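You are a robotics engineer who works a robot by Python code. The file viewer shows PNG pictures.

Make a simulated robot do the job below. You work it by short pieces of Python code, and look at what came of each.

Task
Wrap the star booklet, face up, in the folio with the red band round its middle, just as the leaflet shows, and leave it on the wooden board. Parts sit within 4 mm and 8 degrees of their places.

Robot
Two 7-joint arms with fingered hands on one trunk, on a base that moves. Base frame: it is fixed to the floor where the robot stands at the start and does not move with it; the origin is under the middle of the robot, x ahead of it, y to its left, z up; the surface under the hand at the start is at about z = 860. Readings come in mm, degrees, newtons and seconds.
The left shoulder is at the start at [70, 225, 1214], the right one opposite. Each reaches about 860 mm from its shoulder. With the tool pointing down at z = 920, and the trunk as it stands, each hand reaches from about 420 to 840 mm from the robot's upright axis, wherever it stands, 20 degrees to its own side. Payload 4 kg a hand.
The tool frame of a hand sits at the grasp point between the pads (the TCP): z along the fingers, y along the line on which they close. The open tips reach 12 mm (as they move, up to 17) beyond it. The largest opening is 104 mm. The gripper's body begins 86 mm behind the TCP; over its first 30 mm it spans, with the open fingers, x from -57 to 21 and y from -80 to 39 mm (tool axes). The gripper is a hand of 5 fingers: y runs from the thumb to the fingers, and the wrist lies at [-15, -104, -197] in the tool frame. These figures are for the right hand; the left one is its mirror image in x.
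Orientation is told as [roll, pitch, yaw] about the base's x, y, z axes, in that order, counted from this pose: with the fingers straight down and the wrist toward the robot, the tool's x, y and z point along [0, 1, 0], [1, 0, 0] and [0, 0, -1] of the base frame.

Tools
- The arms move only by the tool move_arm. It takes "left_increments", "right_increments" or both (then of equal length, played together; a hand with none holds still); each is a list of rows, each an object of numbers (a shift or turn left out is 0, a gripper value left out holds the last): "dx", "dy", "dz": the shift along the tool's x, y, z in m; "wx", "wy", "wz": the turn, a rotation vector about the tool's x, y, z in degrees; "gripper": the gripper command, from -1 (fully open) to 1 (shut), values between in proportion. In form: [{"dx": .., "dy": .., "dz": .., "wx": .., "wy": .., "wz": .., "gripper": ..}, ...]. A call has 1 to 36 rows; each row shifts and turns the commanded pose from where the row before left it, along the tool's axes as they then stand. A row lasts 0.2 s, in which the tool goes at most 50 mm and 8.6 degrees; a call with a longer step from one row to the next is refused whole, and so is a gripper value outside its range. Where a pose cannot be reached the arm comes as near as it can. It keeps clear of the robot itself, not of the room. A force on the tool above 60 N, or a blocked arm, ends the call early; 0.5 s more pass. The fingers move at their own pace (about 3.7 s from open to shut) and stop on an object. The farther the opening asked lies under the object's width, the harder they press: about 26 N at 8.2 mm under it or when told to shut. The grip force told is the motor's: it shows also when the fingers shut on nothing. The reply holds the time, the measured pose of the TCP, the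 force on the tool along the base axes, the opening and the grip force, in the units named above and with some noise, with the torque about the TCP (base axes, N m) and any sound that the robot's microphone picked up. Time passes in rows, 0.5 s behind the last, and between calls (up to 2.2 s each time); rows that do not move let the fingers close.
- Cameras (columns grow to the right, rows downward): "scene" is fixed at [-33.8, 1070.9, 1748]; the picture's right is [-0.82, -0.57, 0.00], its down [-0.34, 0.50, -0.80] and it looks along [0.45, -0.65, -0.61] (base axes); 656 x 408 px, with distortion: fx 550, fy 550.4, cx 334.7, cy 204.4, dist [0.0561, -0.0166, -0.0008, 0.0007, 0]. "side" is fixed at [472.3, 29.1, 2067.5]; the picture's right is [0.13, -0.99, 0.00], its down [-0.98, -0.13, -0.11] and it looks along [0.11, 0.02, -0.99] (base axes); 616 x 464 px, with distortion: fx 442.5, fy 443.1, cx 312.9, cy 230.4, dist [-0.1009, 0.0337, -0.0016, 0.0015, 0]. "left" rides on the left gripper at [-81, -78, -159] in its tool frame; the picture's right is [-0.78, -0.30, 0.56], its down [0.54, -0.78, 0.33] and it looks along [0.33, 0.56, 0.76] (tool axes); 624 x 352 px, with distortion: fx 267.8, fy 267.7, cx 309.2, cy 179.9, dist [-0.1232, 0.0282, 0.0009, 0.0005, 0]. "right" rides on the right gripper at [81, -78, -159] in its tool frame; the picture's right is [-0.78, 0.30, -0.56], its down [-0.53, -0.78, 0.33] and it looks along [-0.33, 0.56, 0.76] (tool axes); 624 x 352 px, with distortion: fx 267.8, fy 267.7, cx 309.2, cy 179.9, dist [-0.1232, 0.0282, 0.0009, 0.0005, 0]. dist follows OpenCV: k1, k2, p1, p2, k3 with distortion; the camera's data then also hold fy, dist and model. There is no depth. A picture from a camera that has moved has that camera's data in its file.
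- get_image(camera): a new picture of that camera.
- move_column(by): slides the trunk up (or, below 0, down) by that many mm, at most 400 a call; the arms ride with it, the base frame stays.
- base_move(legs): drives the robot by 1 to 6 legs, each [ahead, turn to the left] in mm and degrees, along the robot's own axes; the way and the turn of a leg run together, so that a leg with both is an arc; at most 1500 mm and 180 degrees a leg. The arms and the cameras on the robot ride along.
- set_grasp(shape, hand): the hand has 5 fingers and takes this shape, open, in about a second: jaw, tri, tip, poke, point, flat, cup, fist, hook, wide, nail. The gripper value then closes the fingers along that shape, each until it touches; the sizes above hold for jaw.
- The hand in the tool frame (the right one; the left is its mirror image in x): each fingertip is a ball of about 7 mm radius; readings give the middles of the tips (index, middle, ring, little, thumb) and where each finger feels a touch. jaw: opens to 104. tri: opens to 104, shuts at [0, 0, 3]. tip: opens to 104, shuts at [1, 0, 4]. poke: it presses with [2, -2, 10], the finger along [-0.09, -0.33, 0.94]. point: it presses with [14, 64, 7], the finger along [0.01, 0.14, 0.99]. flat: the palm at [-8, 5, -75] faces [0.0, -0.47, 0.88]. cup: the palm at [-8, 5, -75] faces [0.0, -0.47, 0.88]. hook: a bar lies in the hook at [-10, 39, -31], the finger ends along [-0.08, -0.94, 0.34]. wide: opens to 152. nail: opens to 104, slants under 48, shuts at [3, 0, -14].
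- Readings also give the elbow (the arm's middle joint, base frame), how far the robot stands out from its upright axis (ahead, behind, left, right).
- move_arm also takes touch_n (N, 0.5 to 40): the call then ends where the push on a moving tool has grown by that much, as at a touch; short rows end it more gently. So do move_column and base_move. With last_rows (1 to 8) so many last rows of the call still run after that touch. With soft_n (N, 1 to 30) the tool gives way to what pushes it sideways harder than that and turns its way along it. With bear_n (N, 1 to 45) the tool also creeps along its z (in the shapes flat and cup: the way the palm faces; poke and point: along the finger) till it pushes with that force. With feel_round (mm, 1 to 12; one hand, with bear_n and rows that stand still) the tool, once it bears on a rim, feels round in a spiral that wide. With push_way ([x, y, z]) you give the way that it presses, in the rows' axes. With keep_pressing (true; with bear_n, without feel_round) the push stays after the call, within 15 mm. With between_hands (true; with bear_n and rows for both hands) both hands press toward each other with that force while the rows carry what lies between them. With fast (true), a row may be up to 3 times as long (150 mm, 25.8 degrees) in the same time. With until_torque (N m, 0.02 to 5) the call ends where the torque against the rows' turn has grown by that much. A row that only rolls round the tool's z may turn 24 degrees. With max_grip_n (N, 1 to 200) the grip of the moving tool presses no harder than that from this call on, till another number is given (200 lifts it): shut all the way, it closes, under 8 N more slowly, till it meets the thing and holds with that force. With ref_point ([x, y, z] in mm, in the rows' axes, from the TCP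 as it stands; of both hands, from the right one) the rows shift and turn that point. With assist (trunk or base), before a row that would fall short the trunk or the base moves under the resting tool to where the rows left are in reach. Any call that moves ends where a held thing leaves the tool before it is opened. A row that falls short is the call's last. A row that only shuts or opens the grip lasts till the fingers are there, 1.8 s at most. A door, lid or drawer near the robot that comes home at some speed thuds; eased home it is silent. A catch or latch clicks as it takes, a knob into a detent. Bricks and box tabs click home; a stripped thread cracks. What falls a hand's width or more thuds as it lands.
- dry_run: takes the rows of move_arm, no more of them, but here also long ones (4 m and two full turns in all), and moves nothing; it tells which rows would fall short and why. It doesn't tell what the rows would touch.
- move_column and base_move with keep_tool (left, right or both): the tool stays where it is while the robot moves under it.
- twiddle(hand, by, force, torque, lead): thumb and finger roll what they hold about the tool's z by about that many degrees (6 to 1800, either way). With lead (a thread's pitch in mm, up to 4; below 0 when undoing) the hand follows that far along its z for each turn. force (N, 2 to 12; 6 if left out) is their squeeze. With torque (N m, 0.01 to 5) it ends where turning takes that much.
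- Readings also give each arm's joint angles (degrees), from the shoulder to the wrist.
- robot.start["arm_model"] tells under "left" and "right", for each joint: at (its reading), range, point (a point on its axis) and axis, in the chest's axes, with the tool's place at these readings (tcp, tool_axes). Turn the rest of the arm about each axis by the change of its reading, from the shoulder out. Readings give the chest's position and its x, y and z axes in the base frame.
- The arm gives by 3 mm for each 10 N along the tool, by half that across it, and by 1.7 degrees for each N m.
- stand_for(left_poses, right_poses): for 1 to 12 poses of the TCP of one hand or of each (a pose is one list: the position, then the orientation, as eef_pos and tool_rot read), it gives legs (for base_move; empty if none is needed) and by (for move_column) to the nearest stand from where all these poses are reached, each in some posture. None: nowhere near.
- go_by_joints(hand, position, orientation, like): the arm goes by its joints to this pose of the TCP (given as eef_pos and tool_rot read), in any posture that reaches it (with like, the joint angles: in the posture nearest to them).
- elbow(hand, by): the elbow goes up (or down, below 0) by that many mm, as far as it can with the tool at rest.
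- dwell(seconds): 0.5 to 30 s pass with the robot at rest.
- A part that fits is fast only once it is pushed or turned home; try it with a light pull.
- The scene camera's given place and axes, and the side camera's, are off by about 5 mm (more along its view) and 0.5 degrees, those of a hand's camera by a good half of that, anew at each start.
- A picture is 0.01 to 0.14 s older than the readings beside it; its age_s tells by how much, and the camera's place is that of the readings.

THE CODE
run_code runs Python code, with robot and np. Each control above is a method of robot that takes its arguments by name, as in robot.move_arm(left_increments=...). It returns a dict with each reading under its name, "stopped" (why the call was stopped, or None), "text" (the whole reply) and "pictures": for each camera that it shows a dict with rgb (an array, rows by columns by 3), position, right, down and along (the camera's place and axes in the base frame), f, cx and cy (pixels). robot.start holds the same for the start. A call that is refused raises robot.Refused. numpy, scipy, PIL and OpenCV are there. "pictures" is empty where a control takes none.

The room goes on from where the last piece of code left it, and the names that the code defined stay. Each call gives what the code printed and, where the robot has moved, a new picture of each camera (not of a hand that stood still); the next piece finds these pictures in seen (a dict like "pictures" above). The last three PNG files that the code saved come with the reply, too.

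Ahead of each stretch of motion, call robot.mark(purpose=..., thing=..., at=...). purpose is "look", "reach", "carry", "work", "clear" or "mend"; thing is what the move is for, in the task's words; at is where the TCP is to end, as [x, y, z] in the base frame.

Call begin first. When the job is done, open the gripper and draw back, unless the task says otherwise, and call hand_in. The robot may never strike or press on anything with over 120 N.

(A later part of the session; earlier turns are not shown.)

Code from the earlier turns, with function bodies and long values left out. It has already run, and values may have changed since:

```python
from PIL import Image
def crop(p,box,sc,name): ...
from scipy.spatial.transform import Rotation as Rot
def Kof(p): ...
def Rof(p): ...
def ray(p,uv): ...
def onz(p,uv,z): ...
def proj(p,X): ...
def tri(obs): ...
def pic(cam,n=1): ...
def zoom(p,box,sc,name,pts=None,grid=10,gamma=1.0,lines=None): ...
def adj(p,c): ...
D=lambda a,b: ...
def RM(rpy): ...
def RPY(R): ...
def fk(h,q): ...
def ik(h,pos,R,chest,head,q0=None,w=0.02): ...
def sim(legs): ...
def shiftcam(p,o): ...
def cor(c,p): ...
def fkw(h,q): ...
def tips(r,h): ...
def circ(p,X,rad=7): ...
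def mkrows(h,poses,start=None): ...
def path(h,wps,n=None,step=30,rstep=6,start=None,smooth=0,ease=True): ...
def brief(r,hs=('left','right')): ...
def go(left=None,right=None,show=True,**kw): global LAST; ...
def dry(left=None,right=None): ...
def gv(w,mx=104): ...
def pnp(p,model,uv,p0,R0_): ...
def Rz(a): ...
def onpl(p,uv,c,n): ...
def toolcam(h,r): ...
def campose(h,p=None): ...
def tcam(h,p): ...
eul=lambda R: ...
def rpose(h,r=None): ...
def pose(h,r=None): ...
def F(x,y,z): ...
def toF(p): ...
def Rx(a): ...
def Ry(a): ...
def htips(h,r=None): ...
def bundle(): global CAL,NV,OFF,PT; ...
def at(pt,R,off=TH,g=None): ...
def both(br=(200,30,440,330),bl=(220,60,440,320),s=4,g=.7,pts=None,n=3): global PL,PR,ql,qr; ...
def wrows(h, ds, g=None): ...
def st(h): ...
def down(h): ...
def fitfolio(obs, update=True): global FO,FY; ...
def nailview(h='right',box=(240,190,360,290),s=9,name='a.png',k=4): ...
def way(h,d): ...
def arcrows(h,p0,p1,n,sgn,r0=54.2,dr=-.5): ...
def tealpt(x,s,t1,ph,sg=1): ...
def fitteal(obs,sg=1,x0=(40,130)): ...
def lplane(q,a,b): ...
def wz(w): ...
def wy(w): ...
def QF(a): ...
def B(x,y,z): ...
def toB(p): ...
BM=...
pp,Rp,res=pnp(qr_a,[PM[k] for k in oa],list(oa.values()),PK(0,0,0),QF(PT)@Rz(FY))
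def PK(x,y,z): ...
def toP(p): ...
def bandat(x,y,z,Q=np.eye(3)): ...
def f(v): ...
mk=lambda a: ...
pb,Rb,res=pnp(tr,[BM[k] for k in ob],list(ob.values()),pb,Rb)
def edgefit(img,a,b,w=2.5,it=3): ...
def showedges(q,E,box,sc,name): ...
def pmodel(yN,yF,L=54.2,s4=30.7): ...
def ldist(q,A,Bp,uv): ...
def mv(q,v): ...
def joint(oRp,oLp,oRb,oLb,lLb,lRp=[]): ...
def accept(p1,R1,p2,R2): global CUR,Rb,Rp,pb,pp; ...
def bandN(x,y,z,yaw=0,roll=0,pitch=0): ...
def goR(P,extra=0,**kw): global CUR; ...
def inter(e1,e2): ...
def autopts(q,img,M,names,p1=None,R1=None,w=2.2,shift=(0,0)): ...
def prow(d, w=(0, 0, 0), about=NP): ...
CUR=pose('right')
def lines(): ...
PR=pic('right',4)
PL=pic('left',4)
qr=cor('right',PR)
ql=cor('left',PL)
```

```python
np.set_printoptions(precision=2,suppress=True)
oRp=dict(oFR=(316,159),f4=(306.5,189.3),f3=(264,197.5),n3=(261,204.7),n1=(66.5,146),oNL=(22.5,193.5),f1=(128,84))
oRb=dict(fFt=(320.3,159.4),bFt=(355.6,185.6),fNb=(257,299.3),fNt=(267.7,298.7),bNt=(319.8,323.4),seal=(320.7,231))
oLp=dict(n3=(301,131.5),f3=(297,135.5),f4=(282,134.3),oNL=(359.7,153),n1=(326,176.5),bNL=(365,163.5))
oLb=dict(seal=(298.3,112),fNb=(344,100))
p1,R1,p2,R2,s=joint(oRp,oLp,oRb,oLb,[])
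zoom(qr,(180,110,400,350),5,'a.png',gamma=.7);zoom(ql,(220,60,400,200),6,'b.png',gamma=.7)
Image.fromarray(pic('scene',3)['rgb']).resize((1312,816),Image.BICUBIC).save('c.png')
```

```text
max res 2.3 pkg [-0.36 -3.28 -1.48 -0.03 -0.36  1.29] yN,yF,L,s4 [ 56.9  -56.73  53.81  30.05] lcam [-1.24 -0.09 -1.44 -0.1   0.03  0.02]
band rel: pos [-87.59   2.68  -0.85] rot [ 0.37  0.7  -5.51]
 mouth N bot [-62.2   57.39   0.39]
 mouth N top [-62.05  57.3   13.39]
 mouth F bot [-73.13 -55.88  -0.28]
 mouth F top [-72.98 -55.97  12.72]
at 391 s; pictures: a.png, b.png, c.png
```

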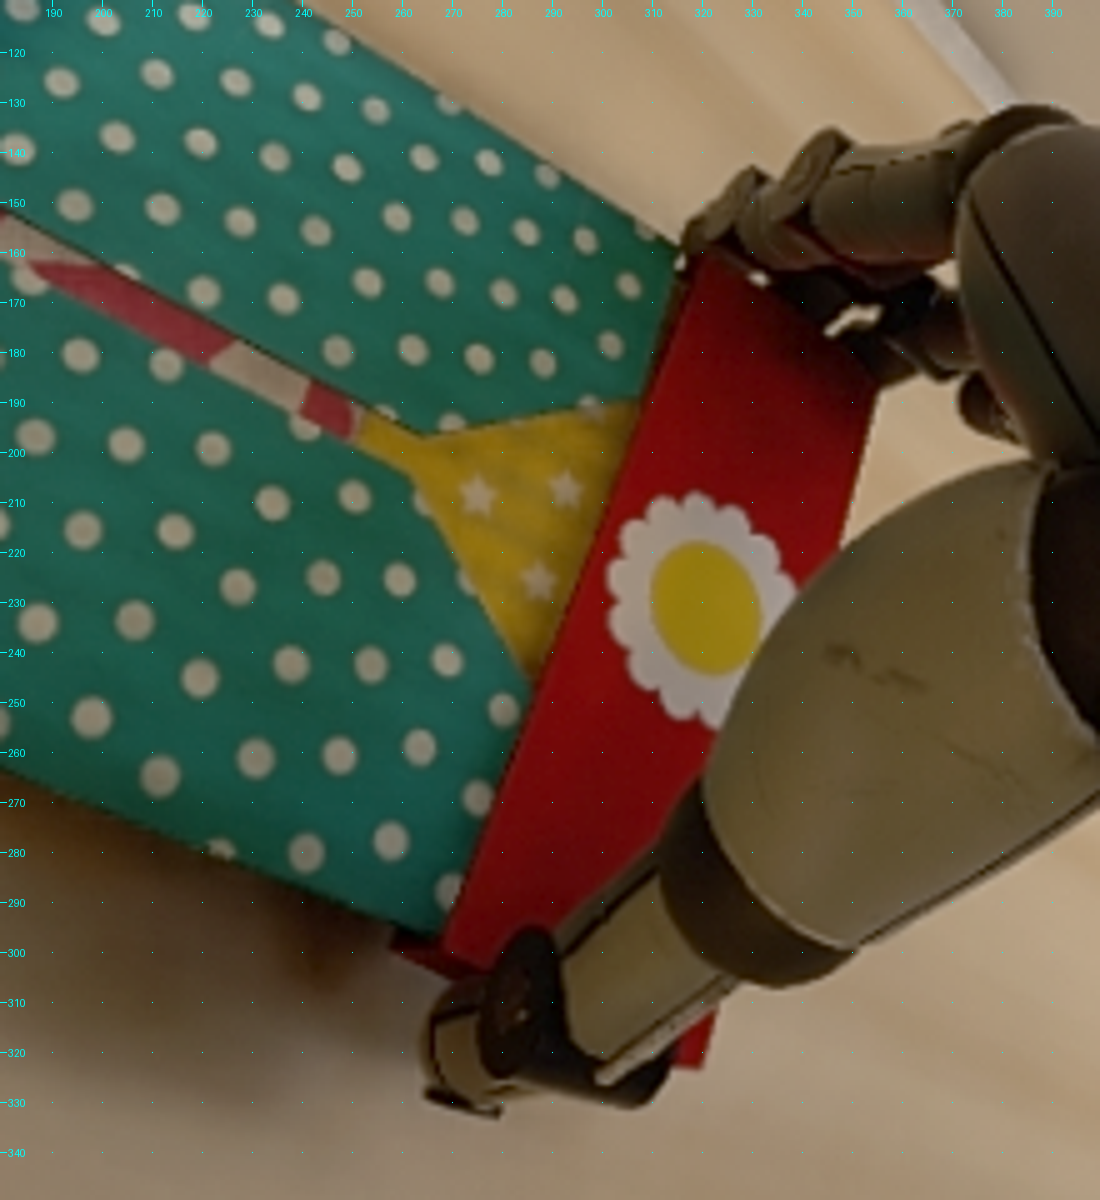

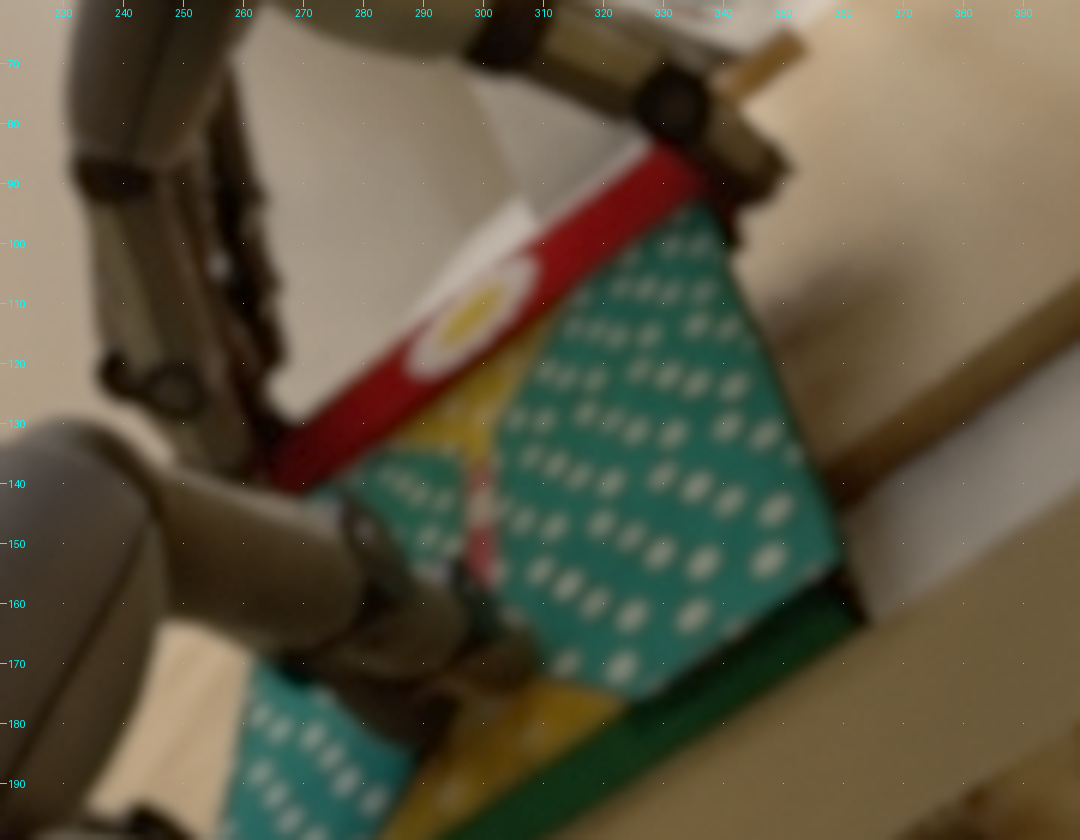

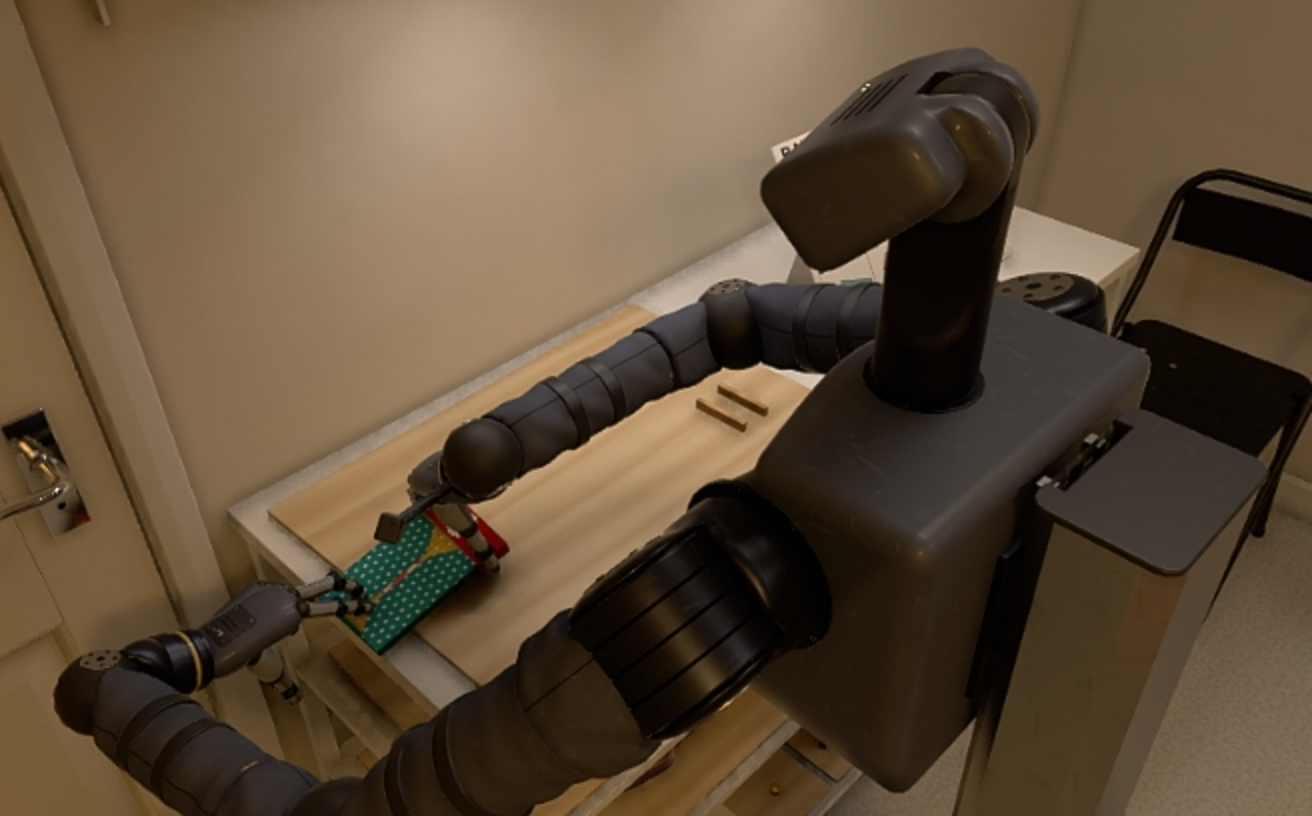

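```python
accept(p1,R1,p2,R2)
LIP=np.array([20,0,1.15])
def bandL(x,y,z,yaw=0,roll=0,pitch=0):
    Q=Rz(yaw)@Ry(pitch)@Rx(roll);c=np.array([x,y,z])-Q@LIP;return bandat(*c,Q)
l0=(p2+R2@LIP-p1)@R1;e0=Rot.from_matrix(R1.T@R2).as_euler('xyz',degrees=True);print(l0,e0)
S0=np.r_[l0,e0[2],e0[0],e0[1]]
S1=np.r_[l0+[.65,-.45,-.2],-1.5,e0[0],-14]
P=[]
for k in range(1,9):
    s=k/8;S=S0+(S1-S0)*np.array([s,s,s,s**1.5,s,min(1,s*1.1)]);P.append(bandL(*S))
print(P[-1][0],RPY(P[-1][1]))
print(robot.dry_run(right_increments=mkrows('right',P,start=CUR))['text'][:400])
robot.mark(purpose='work',thing='red band',at=[float(v) for v in P[-1][0]])
r=goR(P,extra=2,touch_n=4)
both(br=(180,110,400,350),bl=(220,60,400,200),s=5,pts=[])
```

```text
[-67.67   0.75   0.05] [ 0.34  0.72 -5.51]
[676.24 469.3  893.45] [ 3.39 -2.88 -8.52]
every row is in reach
right fingertips at the last pose, as now bent (base frame): [[742.0, 468.0, 898.0], [738.0, 451.0, 895.0], [734.0, 435.0, 896.0], [726.0, 419.0, 913.0], [614.0, 481.0, 892.0]]
t 393.2 stopped None
   right_eef_pos: [677.8, 470.0, 895.1]
   right_tool_rot: [3.4, -3.0, -8.6]
   right_ft_force: [-0.5, 0.1, -0.2]
   right_mean force: [-0.3, 0.2, 0.29]
   right_grip_width: 111.2
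   right_grip_force: 9.1
   right_fingertips: [[5.9, 63.5, 0.1], [-10.6, 62.2, 2.5], [-27.5, 61.0, 0.2], [-43.0, 55.7, -18.4], [1.2, -65.0, -1.1]]
   right_touch: [[6.7, 58.3, -5.1], [-10.3, 56.8, 2.0], [-26.9, 56.8, -3.8], -, [0.9, -59.2, -9.6]]
   right_joint angles: [67.8, 7.8, -87.6, 92.4, 28.5, -83.1, 86.9]
   right joints allow a turn about the tool's z of: [80.0, -160.0]
at 393 s; pictures: scene, right, side, a.png, b.png
```

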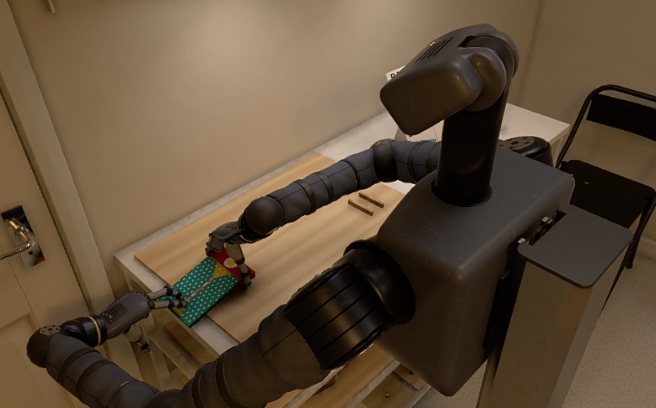

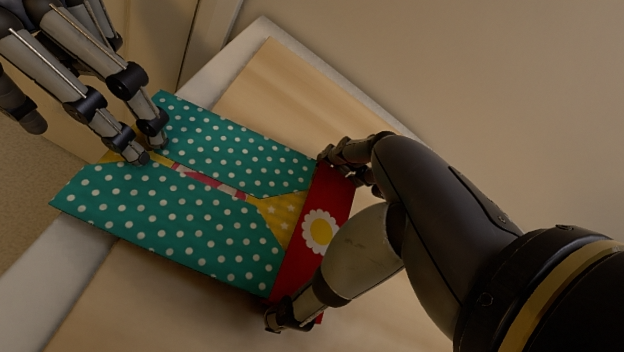

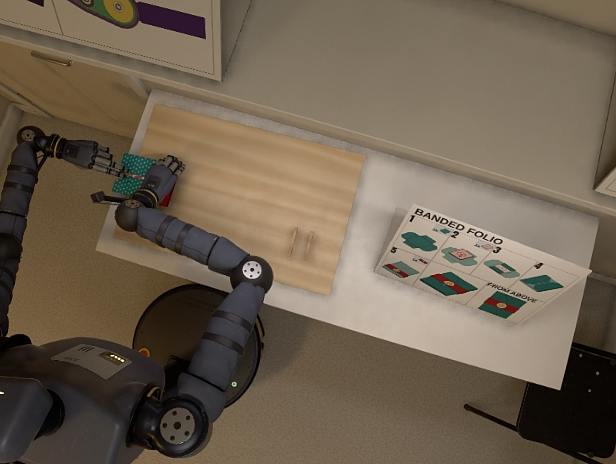

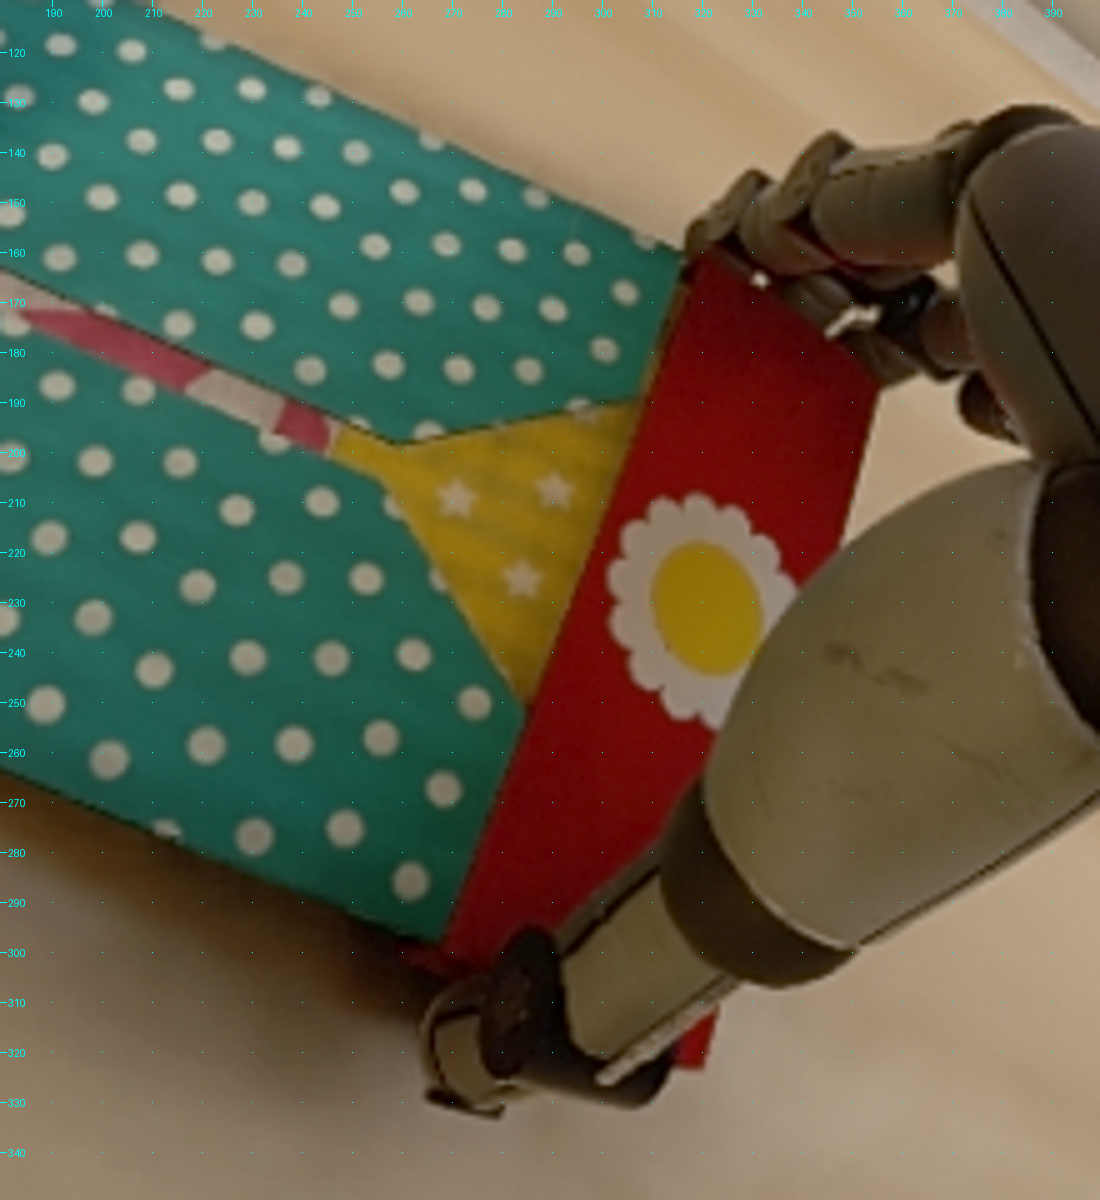

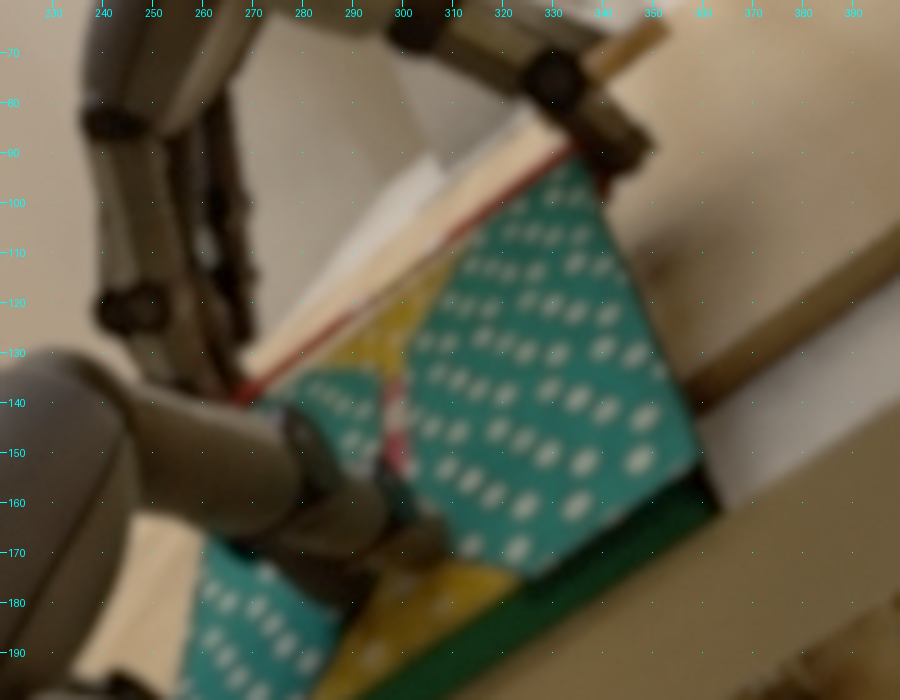

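```python
both(br=(290,140,340,200),bl=(255,78,355,150),s=12,pts=[],n=6)
zoom(qr,(235,270,295,320),14,'c.png',gamma=.5)
```

```text
at 393 s; pictures: a.png, b.png, c.png
```

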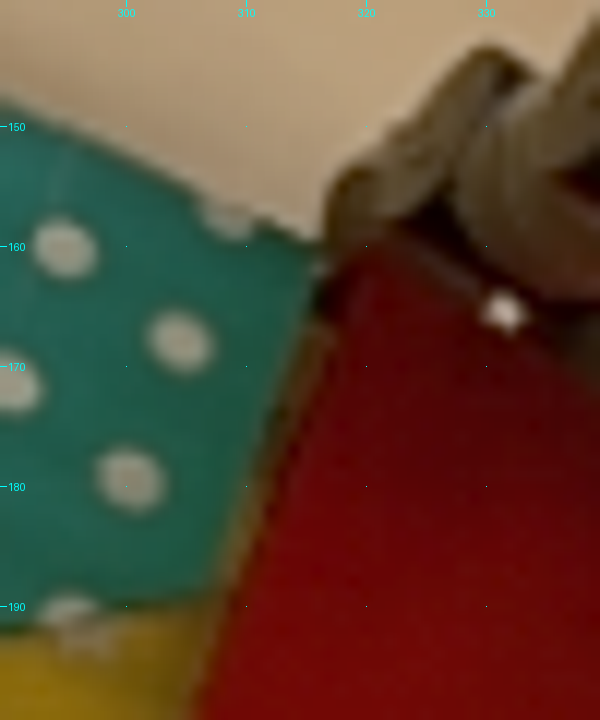

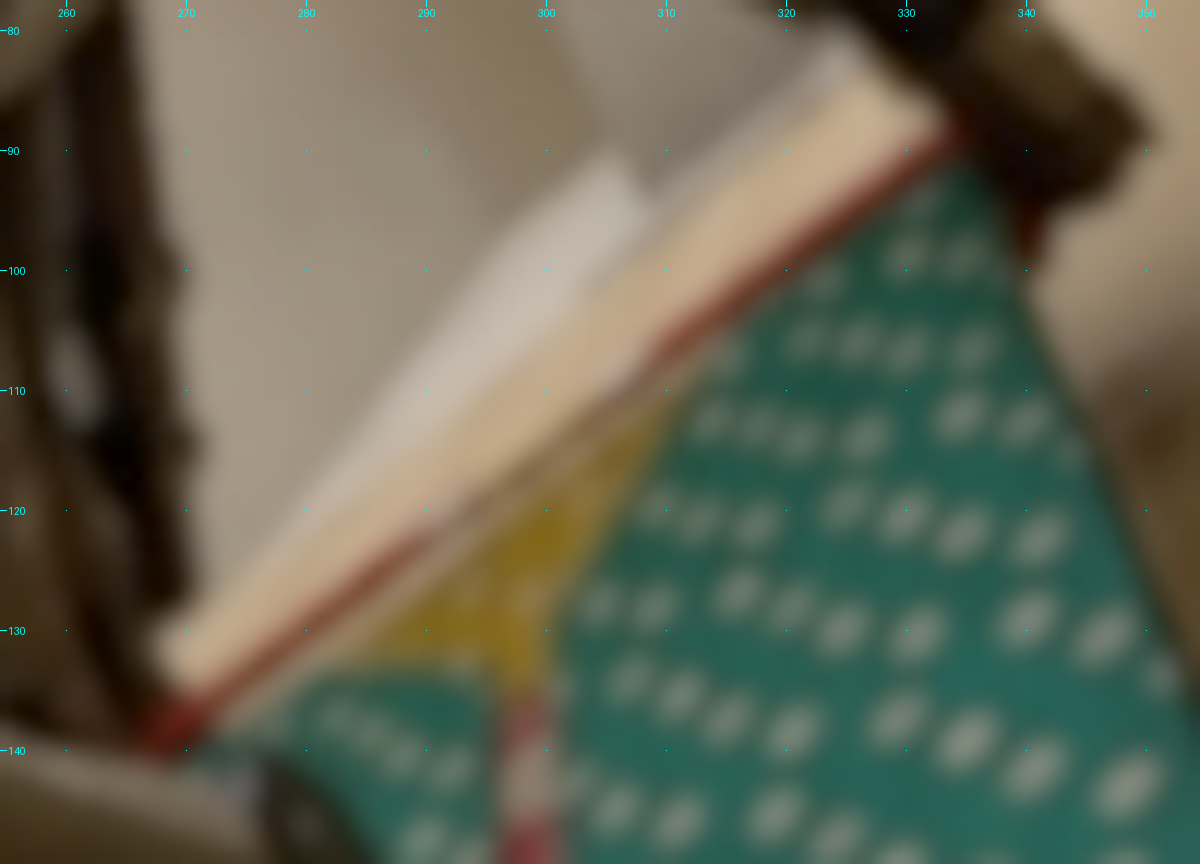

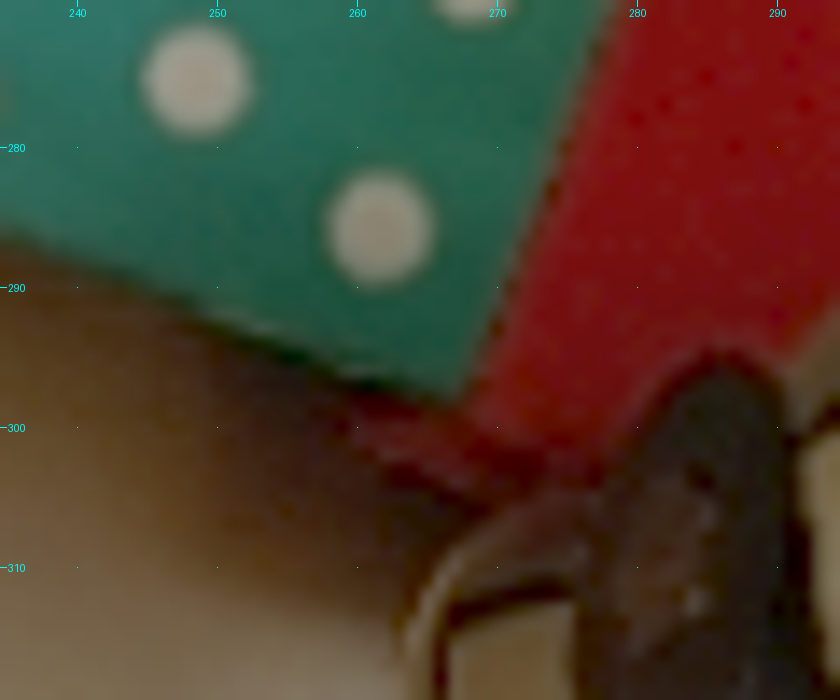

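```python
im=PR['rgb']
E={}
for k,(a,b) in {'far':((230,120),(305,155)),'near':((190,266),(245,290.5)),'seF':((200,171),(255,196)),'seN':((200,180),(252,204)),'endF':((315.3,162),(307.5,186)),'bf':((305,202),(270,293))}.items():
    E[k]=edgefit(im,a,b,w=2.2,it=5);print(k,E[k])
zoom(qr,(30,70,200,230),6,'a.png',gamma=.7);zoom(ql,(280,110,380,190),10,'b.png',gamma=.7);zoom(qr,(240,180,300,260),12,'c.png',gamma=.7)
```

```text
far (array([229.92, 120.17]), array([305.13, 154.71]), np.float64(0.09988959614678869))
near (array([189.53, 267.08]), array([245.27, 289.88]), np.float64(0.1198154453364923))
seF (array([199.48, 172.15]), array([254.58, 196.93]), np.float64(0.11970067451566713))
seN (array([199.47, 181.15]), array([251.98, 204.04]), np.float64(0.07174728435022952))
endF (array([316.11, 162.27]), array([308.14, 186.22]), np.float64(0.03349822177379577))
bf (array([304.11, 201.66]), array([269.92, 292.97]), np.float64(0.051812718004905285))
at 393 s; pictures: a.png, b.png, c.png
```

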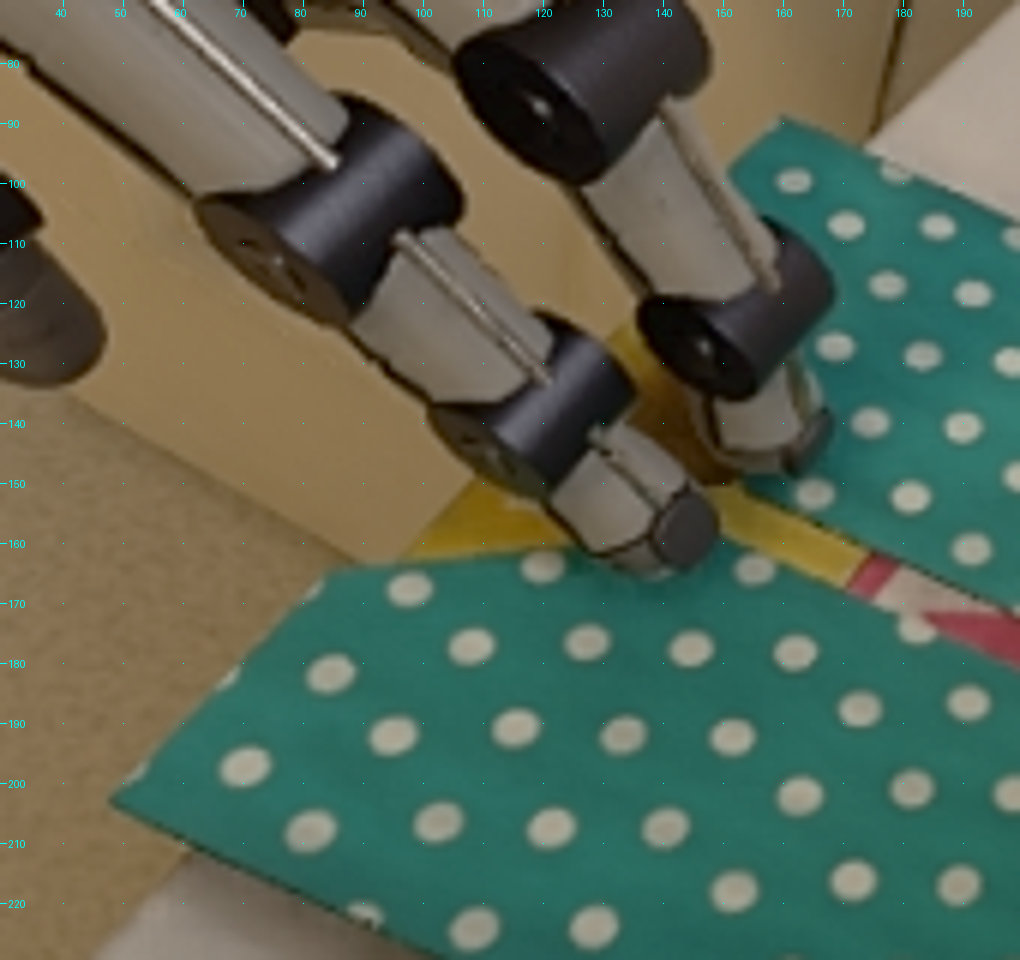

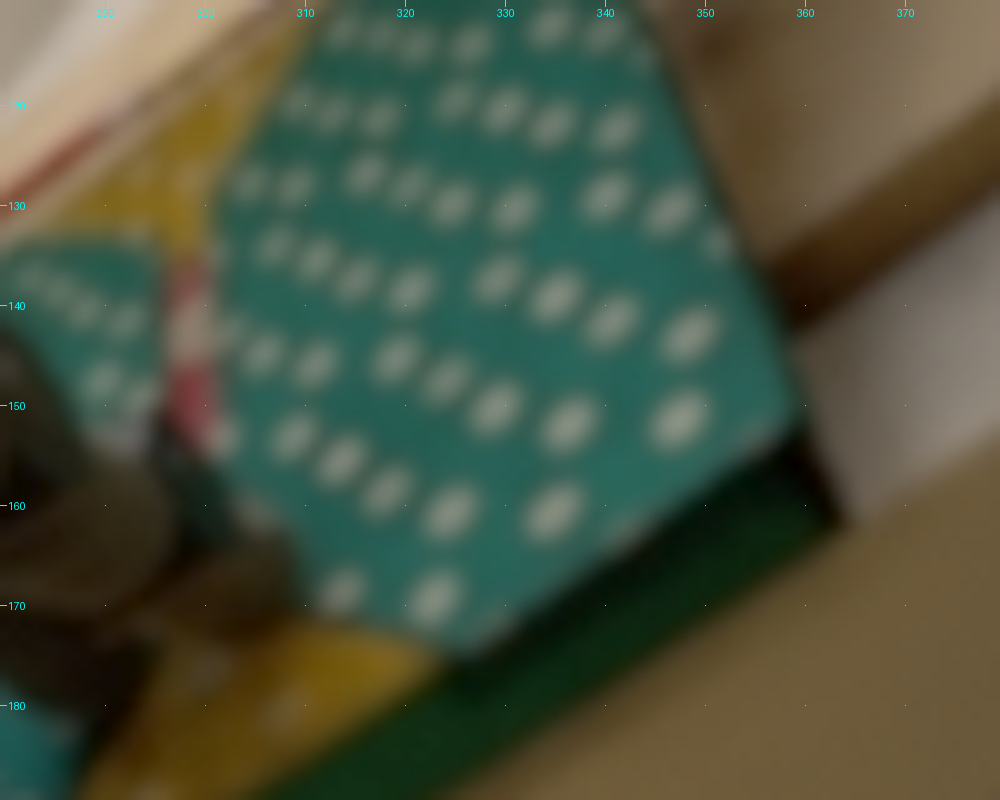

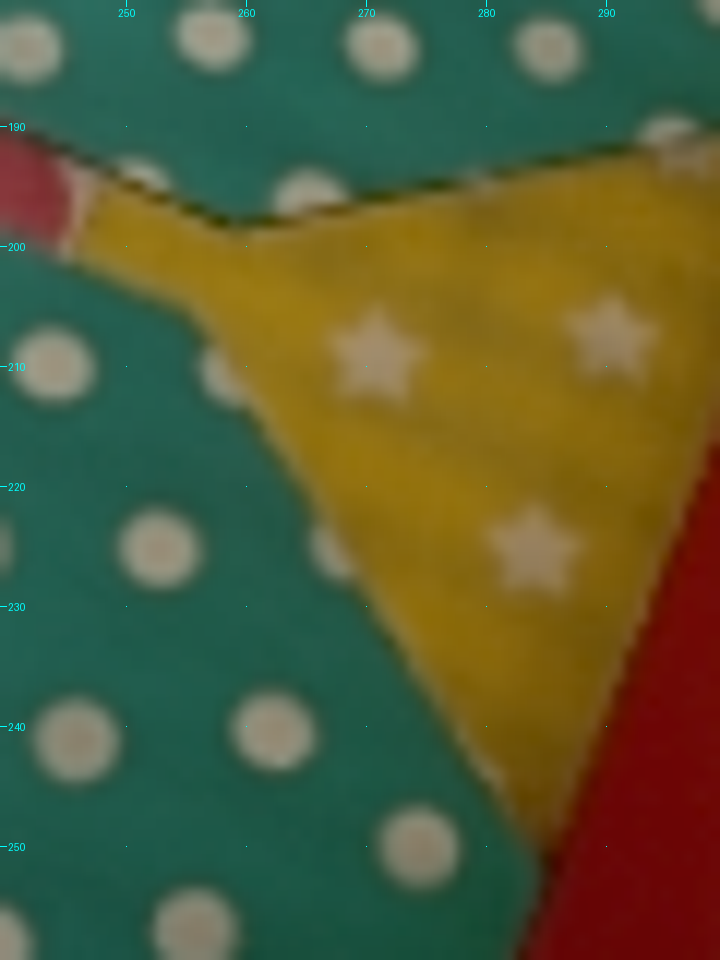

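```python
oRp=dict(oFR=(316.6,160.1),f4=(307.3,188.7),f3=(259.2,198.0),n3=(255.2,205.3),n1=(84.5,164.3),oNL=(47.7,202.6),oFL=(160,88.8),n4=(284.5,251.5),oNR=(266.7,298.3))
oLp=dict(n3=(300.6,130),f3=(296.3,134),f4=(281,133.3),oNL=(359.8,151.5),n1=(325.8,175.3),bNL=(364.8,162))
oLb=dict(fNb=(341,100.5))
lLb=[('fFt','fNt',(280,128.8)),('fFt','fNt',(325,94.3))]
p1,R1,p2,R2,s=joint(oRp,oLp,oRb,oLb,lLb,[('oNR','oNL',(189.5,267.1)),('oNR','oNL',(245.3,289.9)),('oFR','oFL',(229.9,120.2)),('oFR','oFL',(305.1,154.7))])
print(s.fun.round(1))
```

```text
max res 3.7 pkg [ 2.02  1.   -0.14 -0.01  0.5   0.3 ] yN,yF,L,s4 [ 56.75 -57.99  54.07  30.83] lcam [ 2.75  4.2   0.53  0.02  0.59 -0.57]
band rel: pos [-86.35  -0.08  -6.35] rot [ -0.18 -15.46  -1.83]
 mouth N bot [-65.57  56.18   0.16]
 mouth N top [-69.04  56.28  12.69]
 mouth F bot [-69.21 -57.56   0.01]
 mouth F top [-72.67 -57.47  12.54]
[-0.9 -0.6 -3.2  0.9 -2.  -0.5 -0.9  0.2  1.5 -0.2 -0.6  0.4  1.5 -0.4 -1.1  1.9  3.7  0.8 -1.7 -0.3 -2.  -1.4 -0.4 -0.3 -1.3  0.1  0.2 -1.1  1.2  1.9  1.9
 -1.3 -0.2 -0.7 -0.2 -0.   0.1 -0.1 -0.   0.5 -0.4  0.   0.1 -3.2 -2.5 -1.3 -0.4 -0.4 -0.4 -0.   1.1  1.7  0.2  0.   1.  -0.9 -0.1  0.1]
at 393 s; pictures: none, as the robot has not moved
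```

```python
P=[prow(np.array([2.6,0,0])*s,np.array([0,0,1.8])*s,LIP) for s in (.25,.5,.75,1)]
robot.mark(purpose='work',thing='red band',at=[float(v) for v in P[-1][0]])
r=goR(P,extra=3,touch_n=7)
both(br=(180,110,400,350),bl=(220,60,400,200),s=5,pts=[],n=4)
```

```text
t 395.1 stopped None
   right_eef_pos: [680.4, 474.2, 893.9]
   right_tool_rot: [3.2, -2.7, -6.8]
   right_ft_force: [0.3, 0.0, 2.4]
   right_mean force: [-0.3, -0.32, 1.39]
   right_grip_width: 111.2
   right_grip_force: 8.8
   right_fingertips: [[5.9, 63.5, 0.1], [-10.6, 62.2, 2.5], [-27.5, 61.0, 0.2], [-43.0, 55.7, -18.4], [1.2, -65.0, -1.1]]
   right_touch: [[6.8, 57.8, -5.2], [-11.5, 56.6, 2.5], [-27.0, 57.1, -4.6], -, [1.5, -59.4, -8.8]]
   right_joint angles: [68.0, 7.8, -87.6, 92.0, 29.2, -82.0, 85.2]
   right joints allow a turn about the tool's z of: [80.0, -150.0]
at 395 s; pictures: scene, side, a.png, b.png
```

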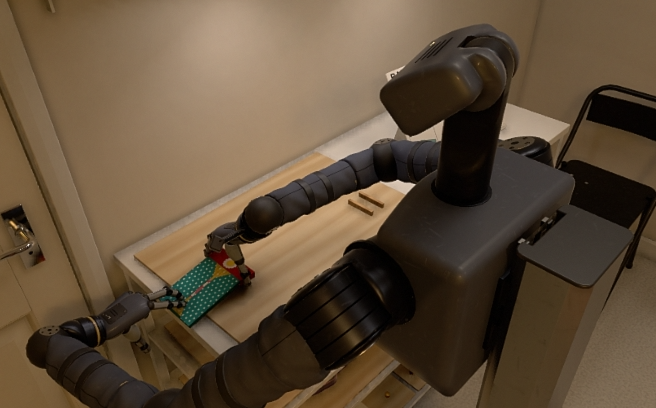

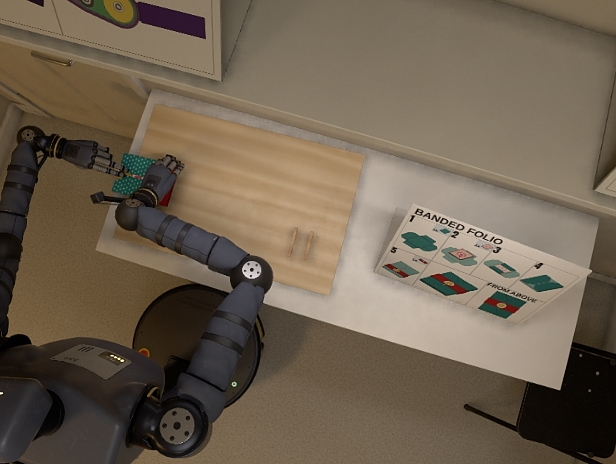

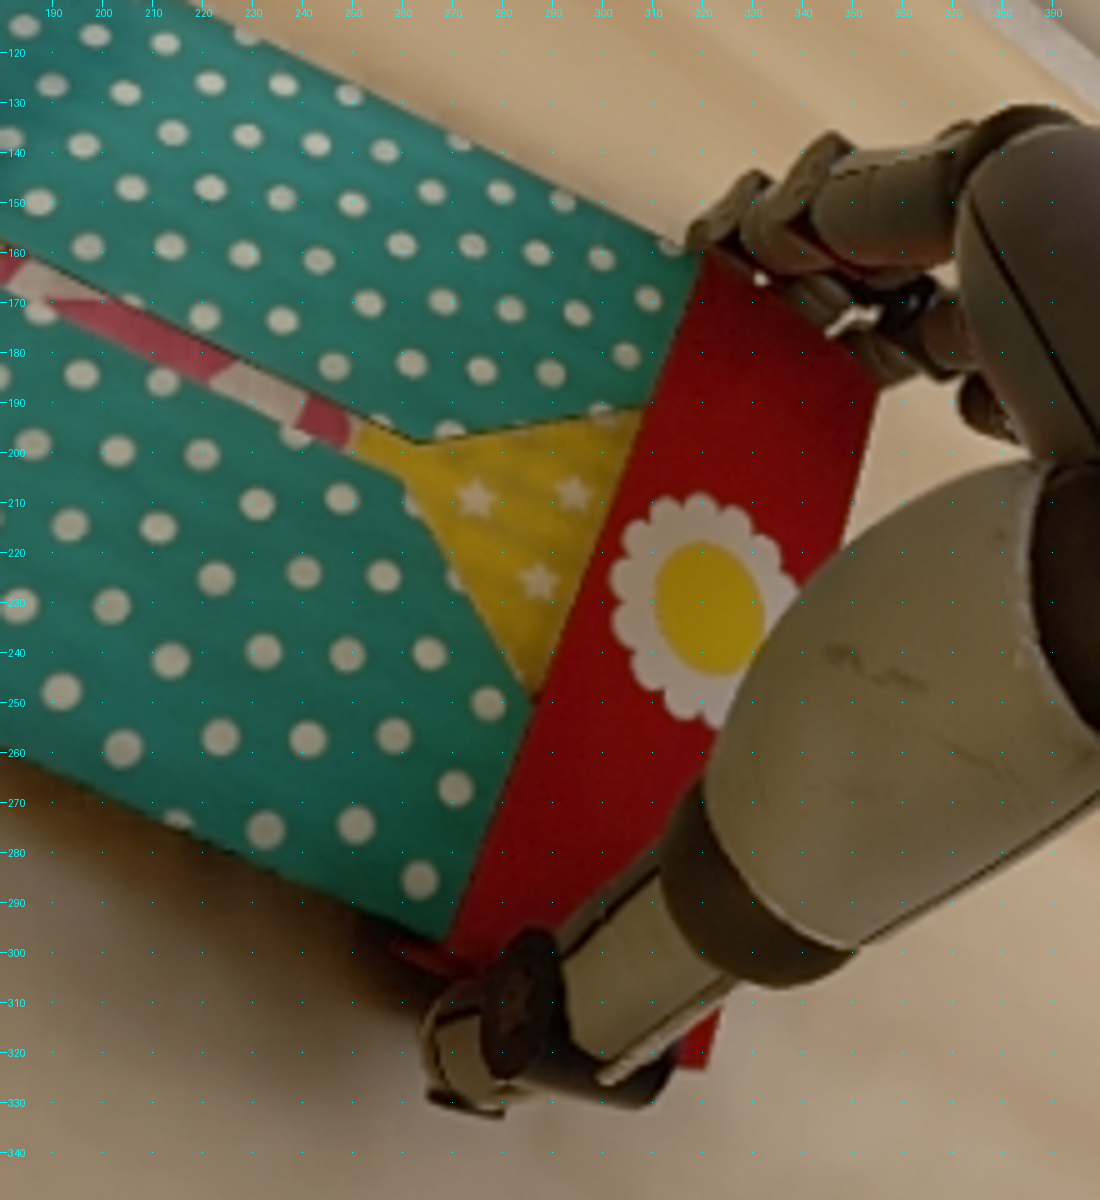

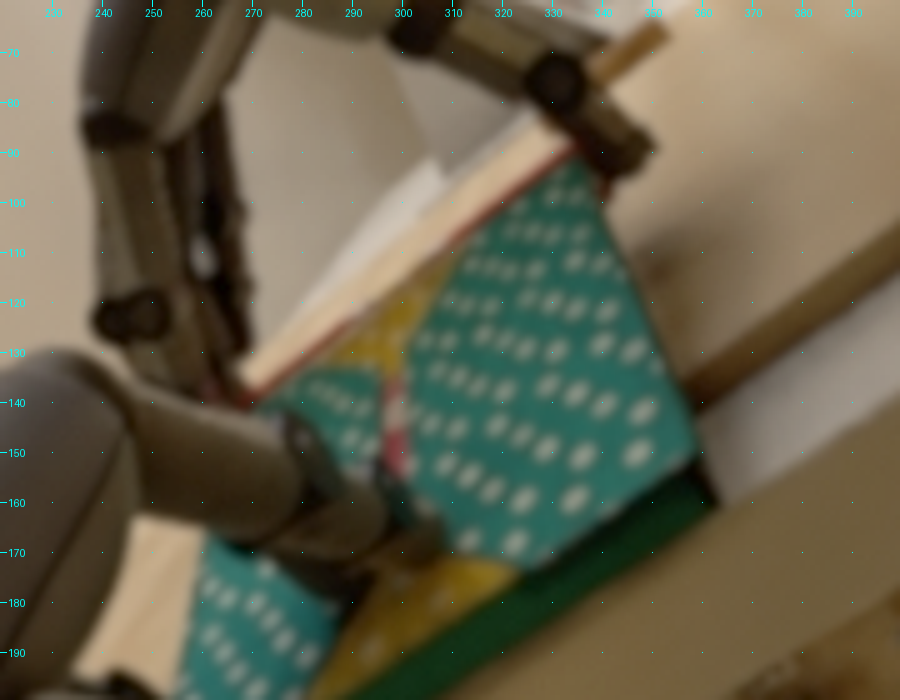

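```python
P=[prow(np.array([6*s**3,0,.3*min(1,3*s)]),np.array([0,14.7,0])*s,LIP) for s in np.arange(1,9)/8]
robot.mark(purpose='work',thing='red band',at=[float(v) for v in P[-1][0]])
r=goR(P,extra=2,touch_n=6)
both(br=(180,110,400,350),bl=(220,60,400,200),s=5,pts=[],n=4)
```

```text
t 397.6 stopped None
   right_eef_pos: [680.8, 481.1, 895.3]
   right_tool_rot: [-11.6, -2.0, -5.9]
   right_ft_force: [1.1, 0.0, 0.2]
   right_mean force: [-0.24, -0.67, 0.49]
   right_grip_width: 111.0
   right_grip_force: 8.7
   right_fingertips: [[5.9, 63.5, 0.1], [-10.6, 62.2, 2.5], [-27.5, 61.0, 0.2], [-43.0, 55.7, -18.4], [0.1, -64.8, -0.4]]
   right_touch: [[6.5, 58.5, -4.5], [-10.7, 57.0, 1.5], [-26.9, 57.0, -3.5], -, [0.8, -59.3, -9.3]]
   right_joint angles: [72.2, -2.1, -91.9, 82.3, 32.4, -91.4, 79.0]
   right joints allow a turn about the tool's z of: [40.0, -130.0]
at 398 s; pictures: scene, right, left, side, a.png, b.png
```

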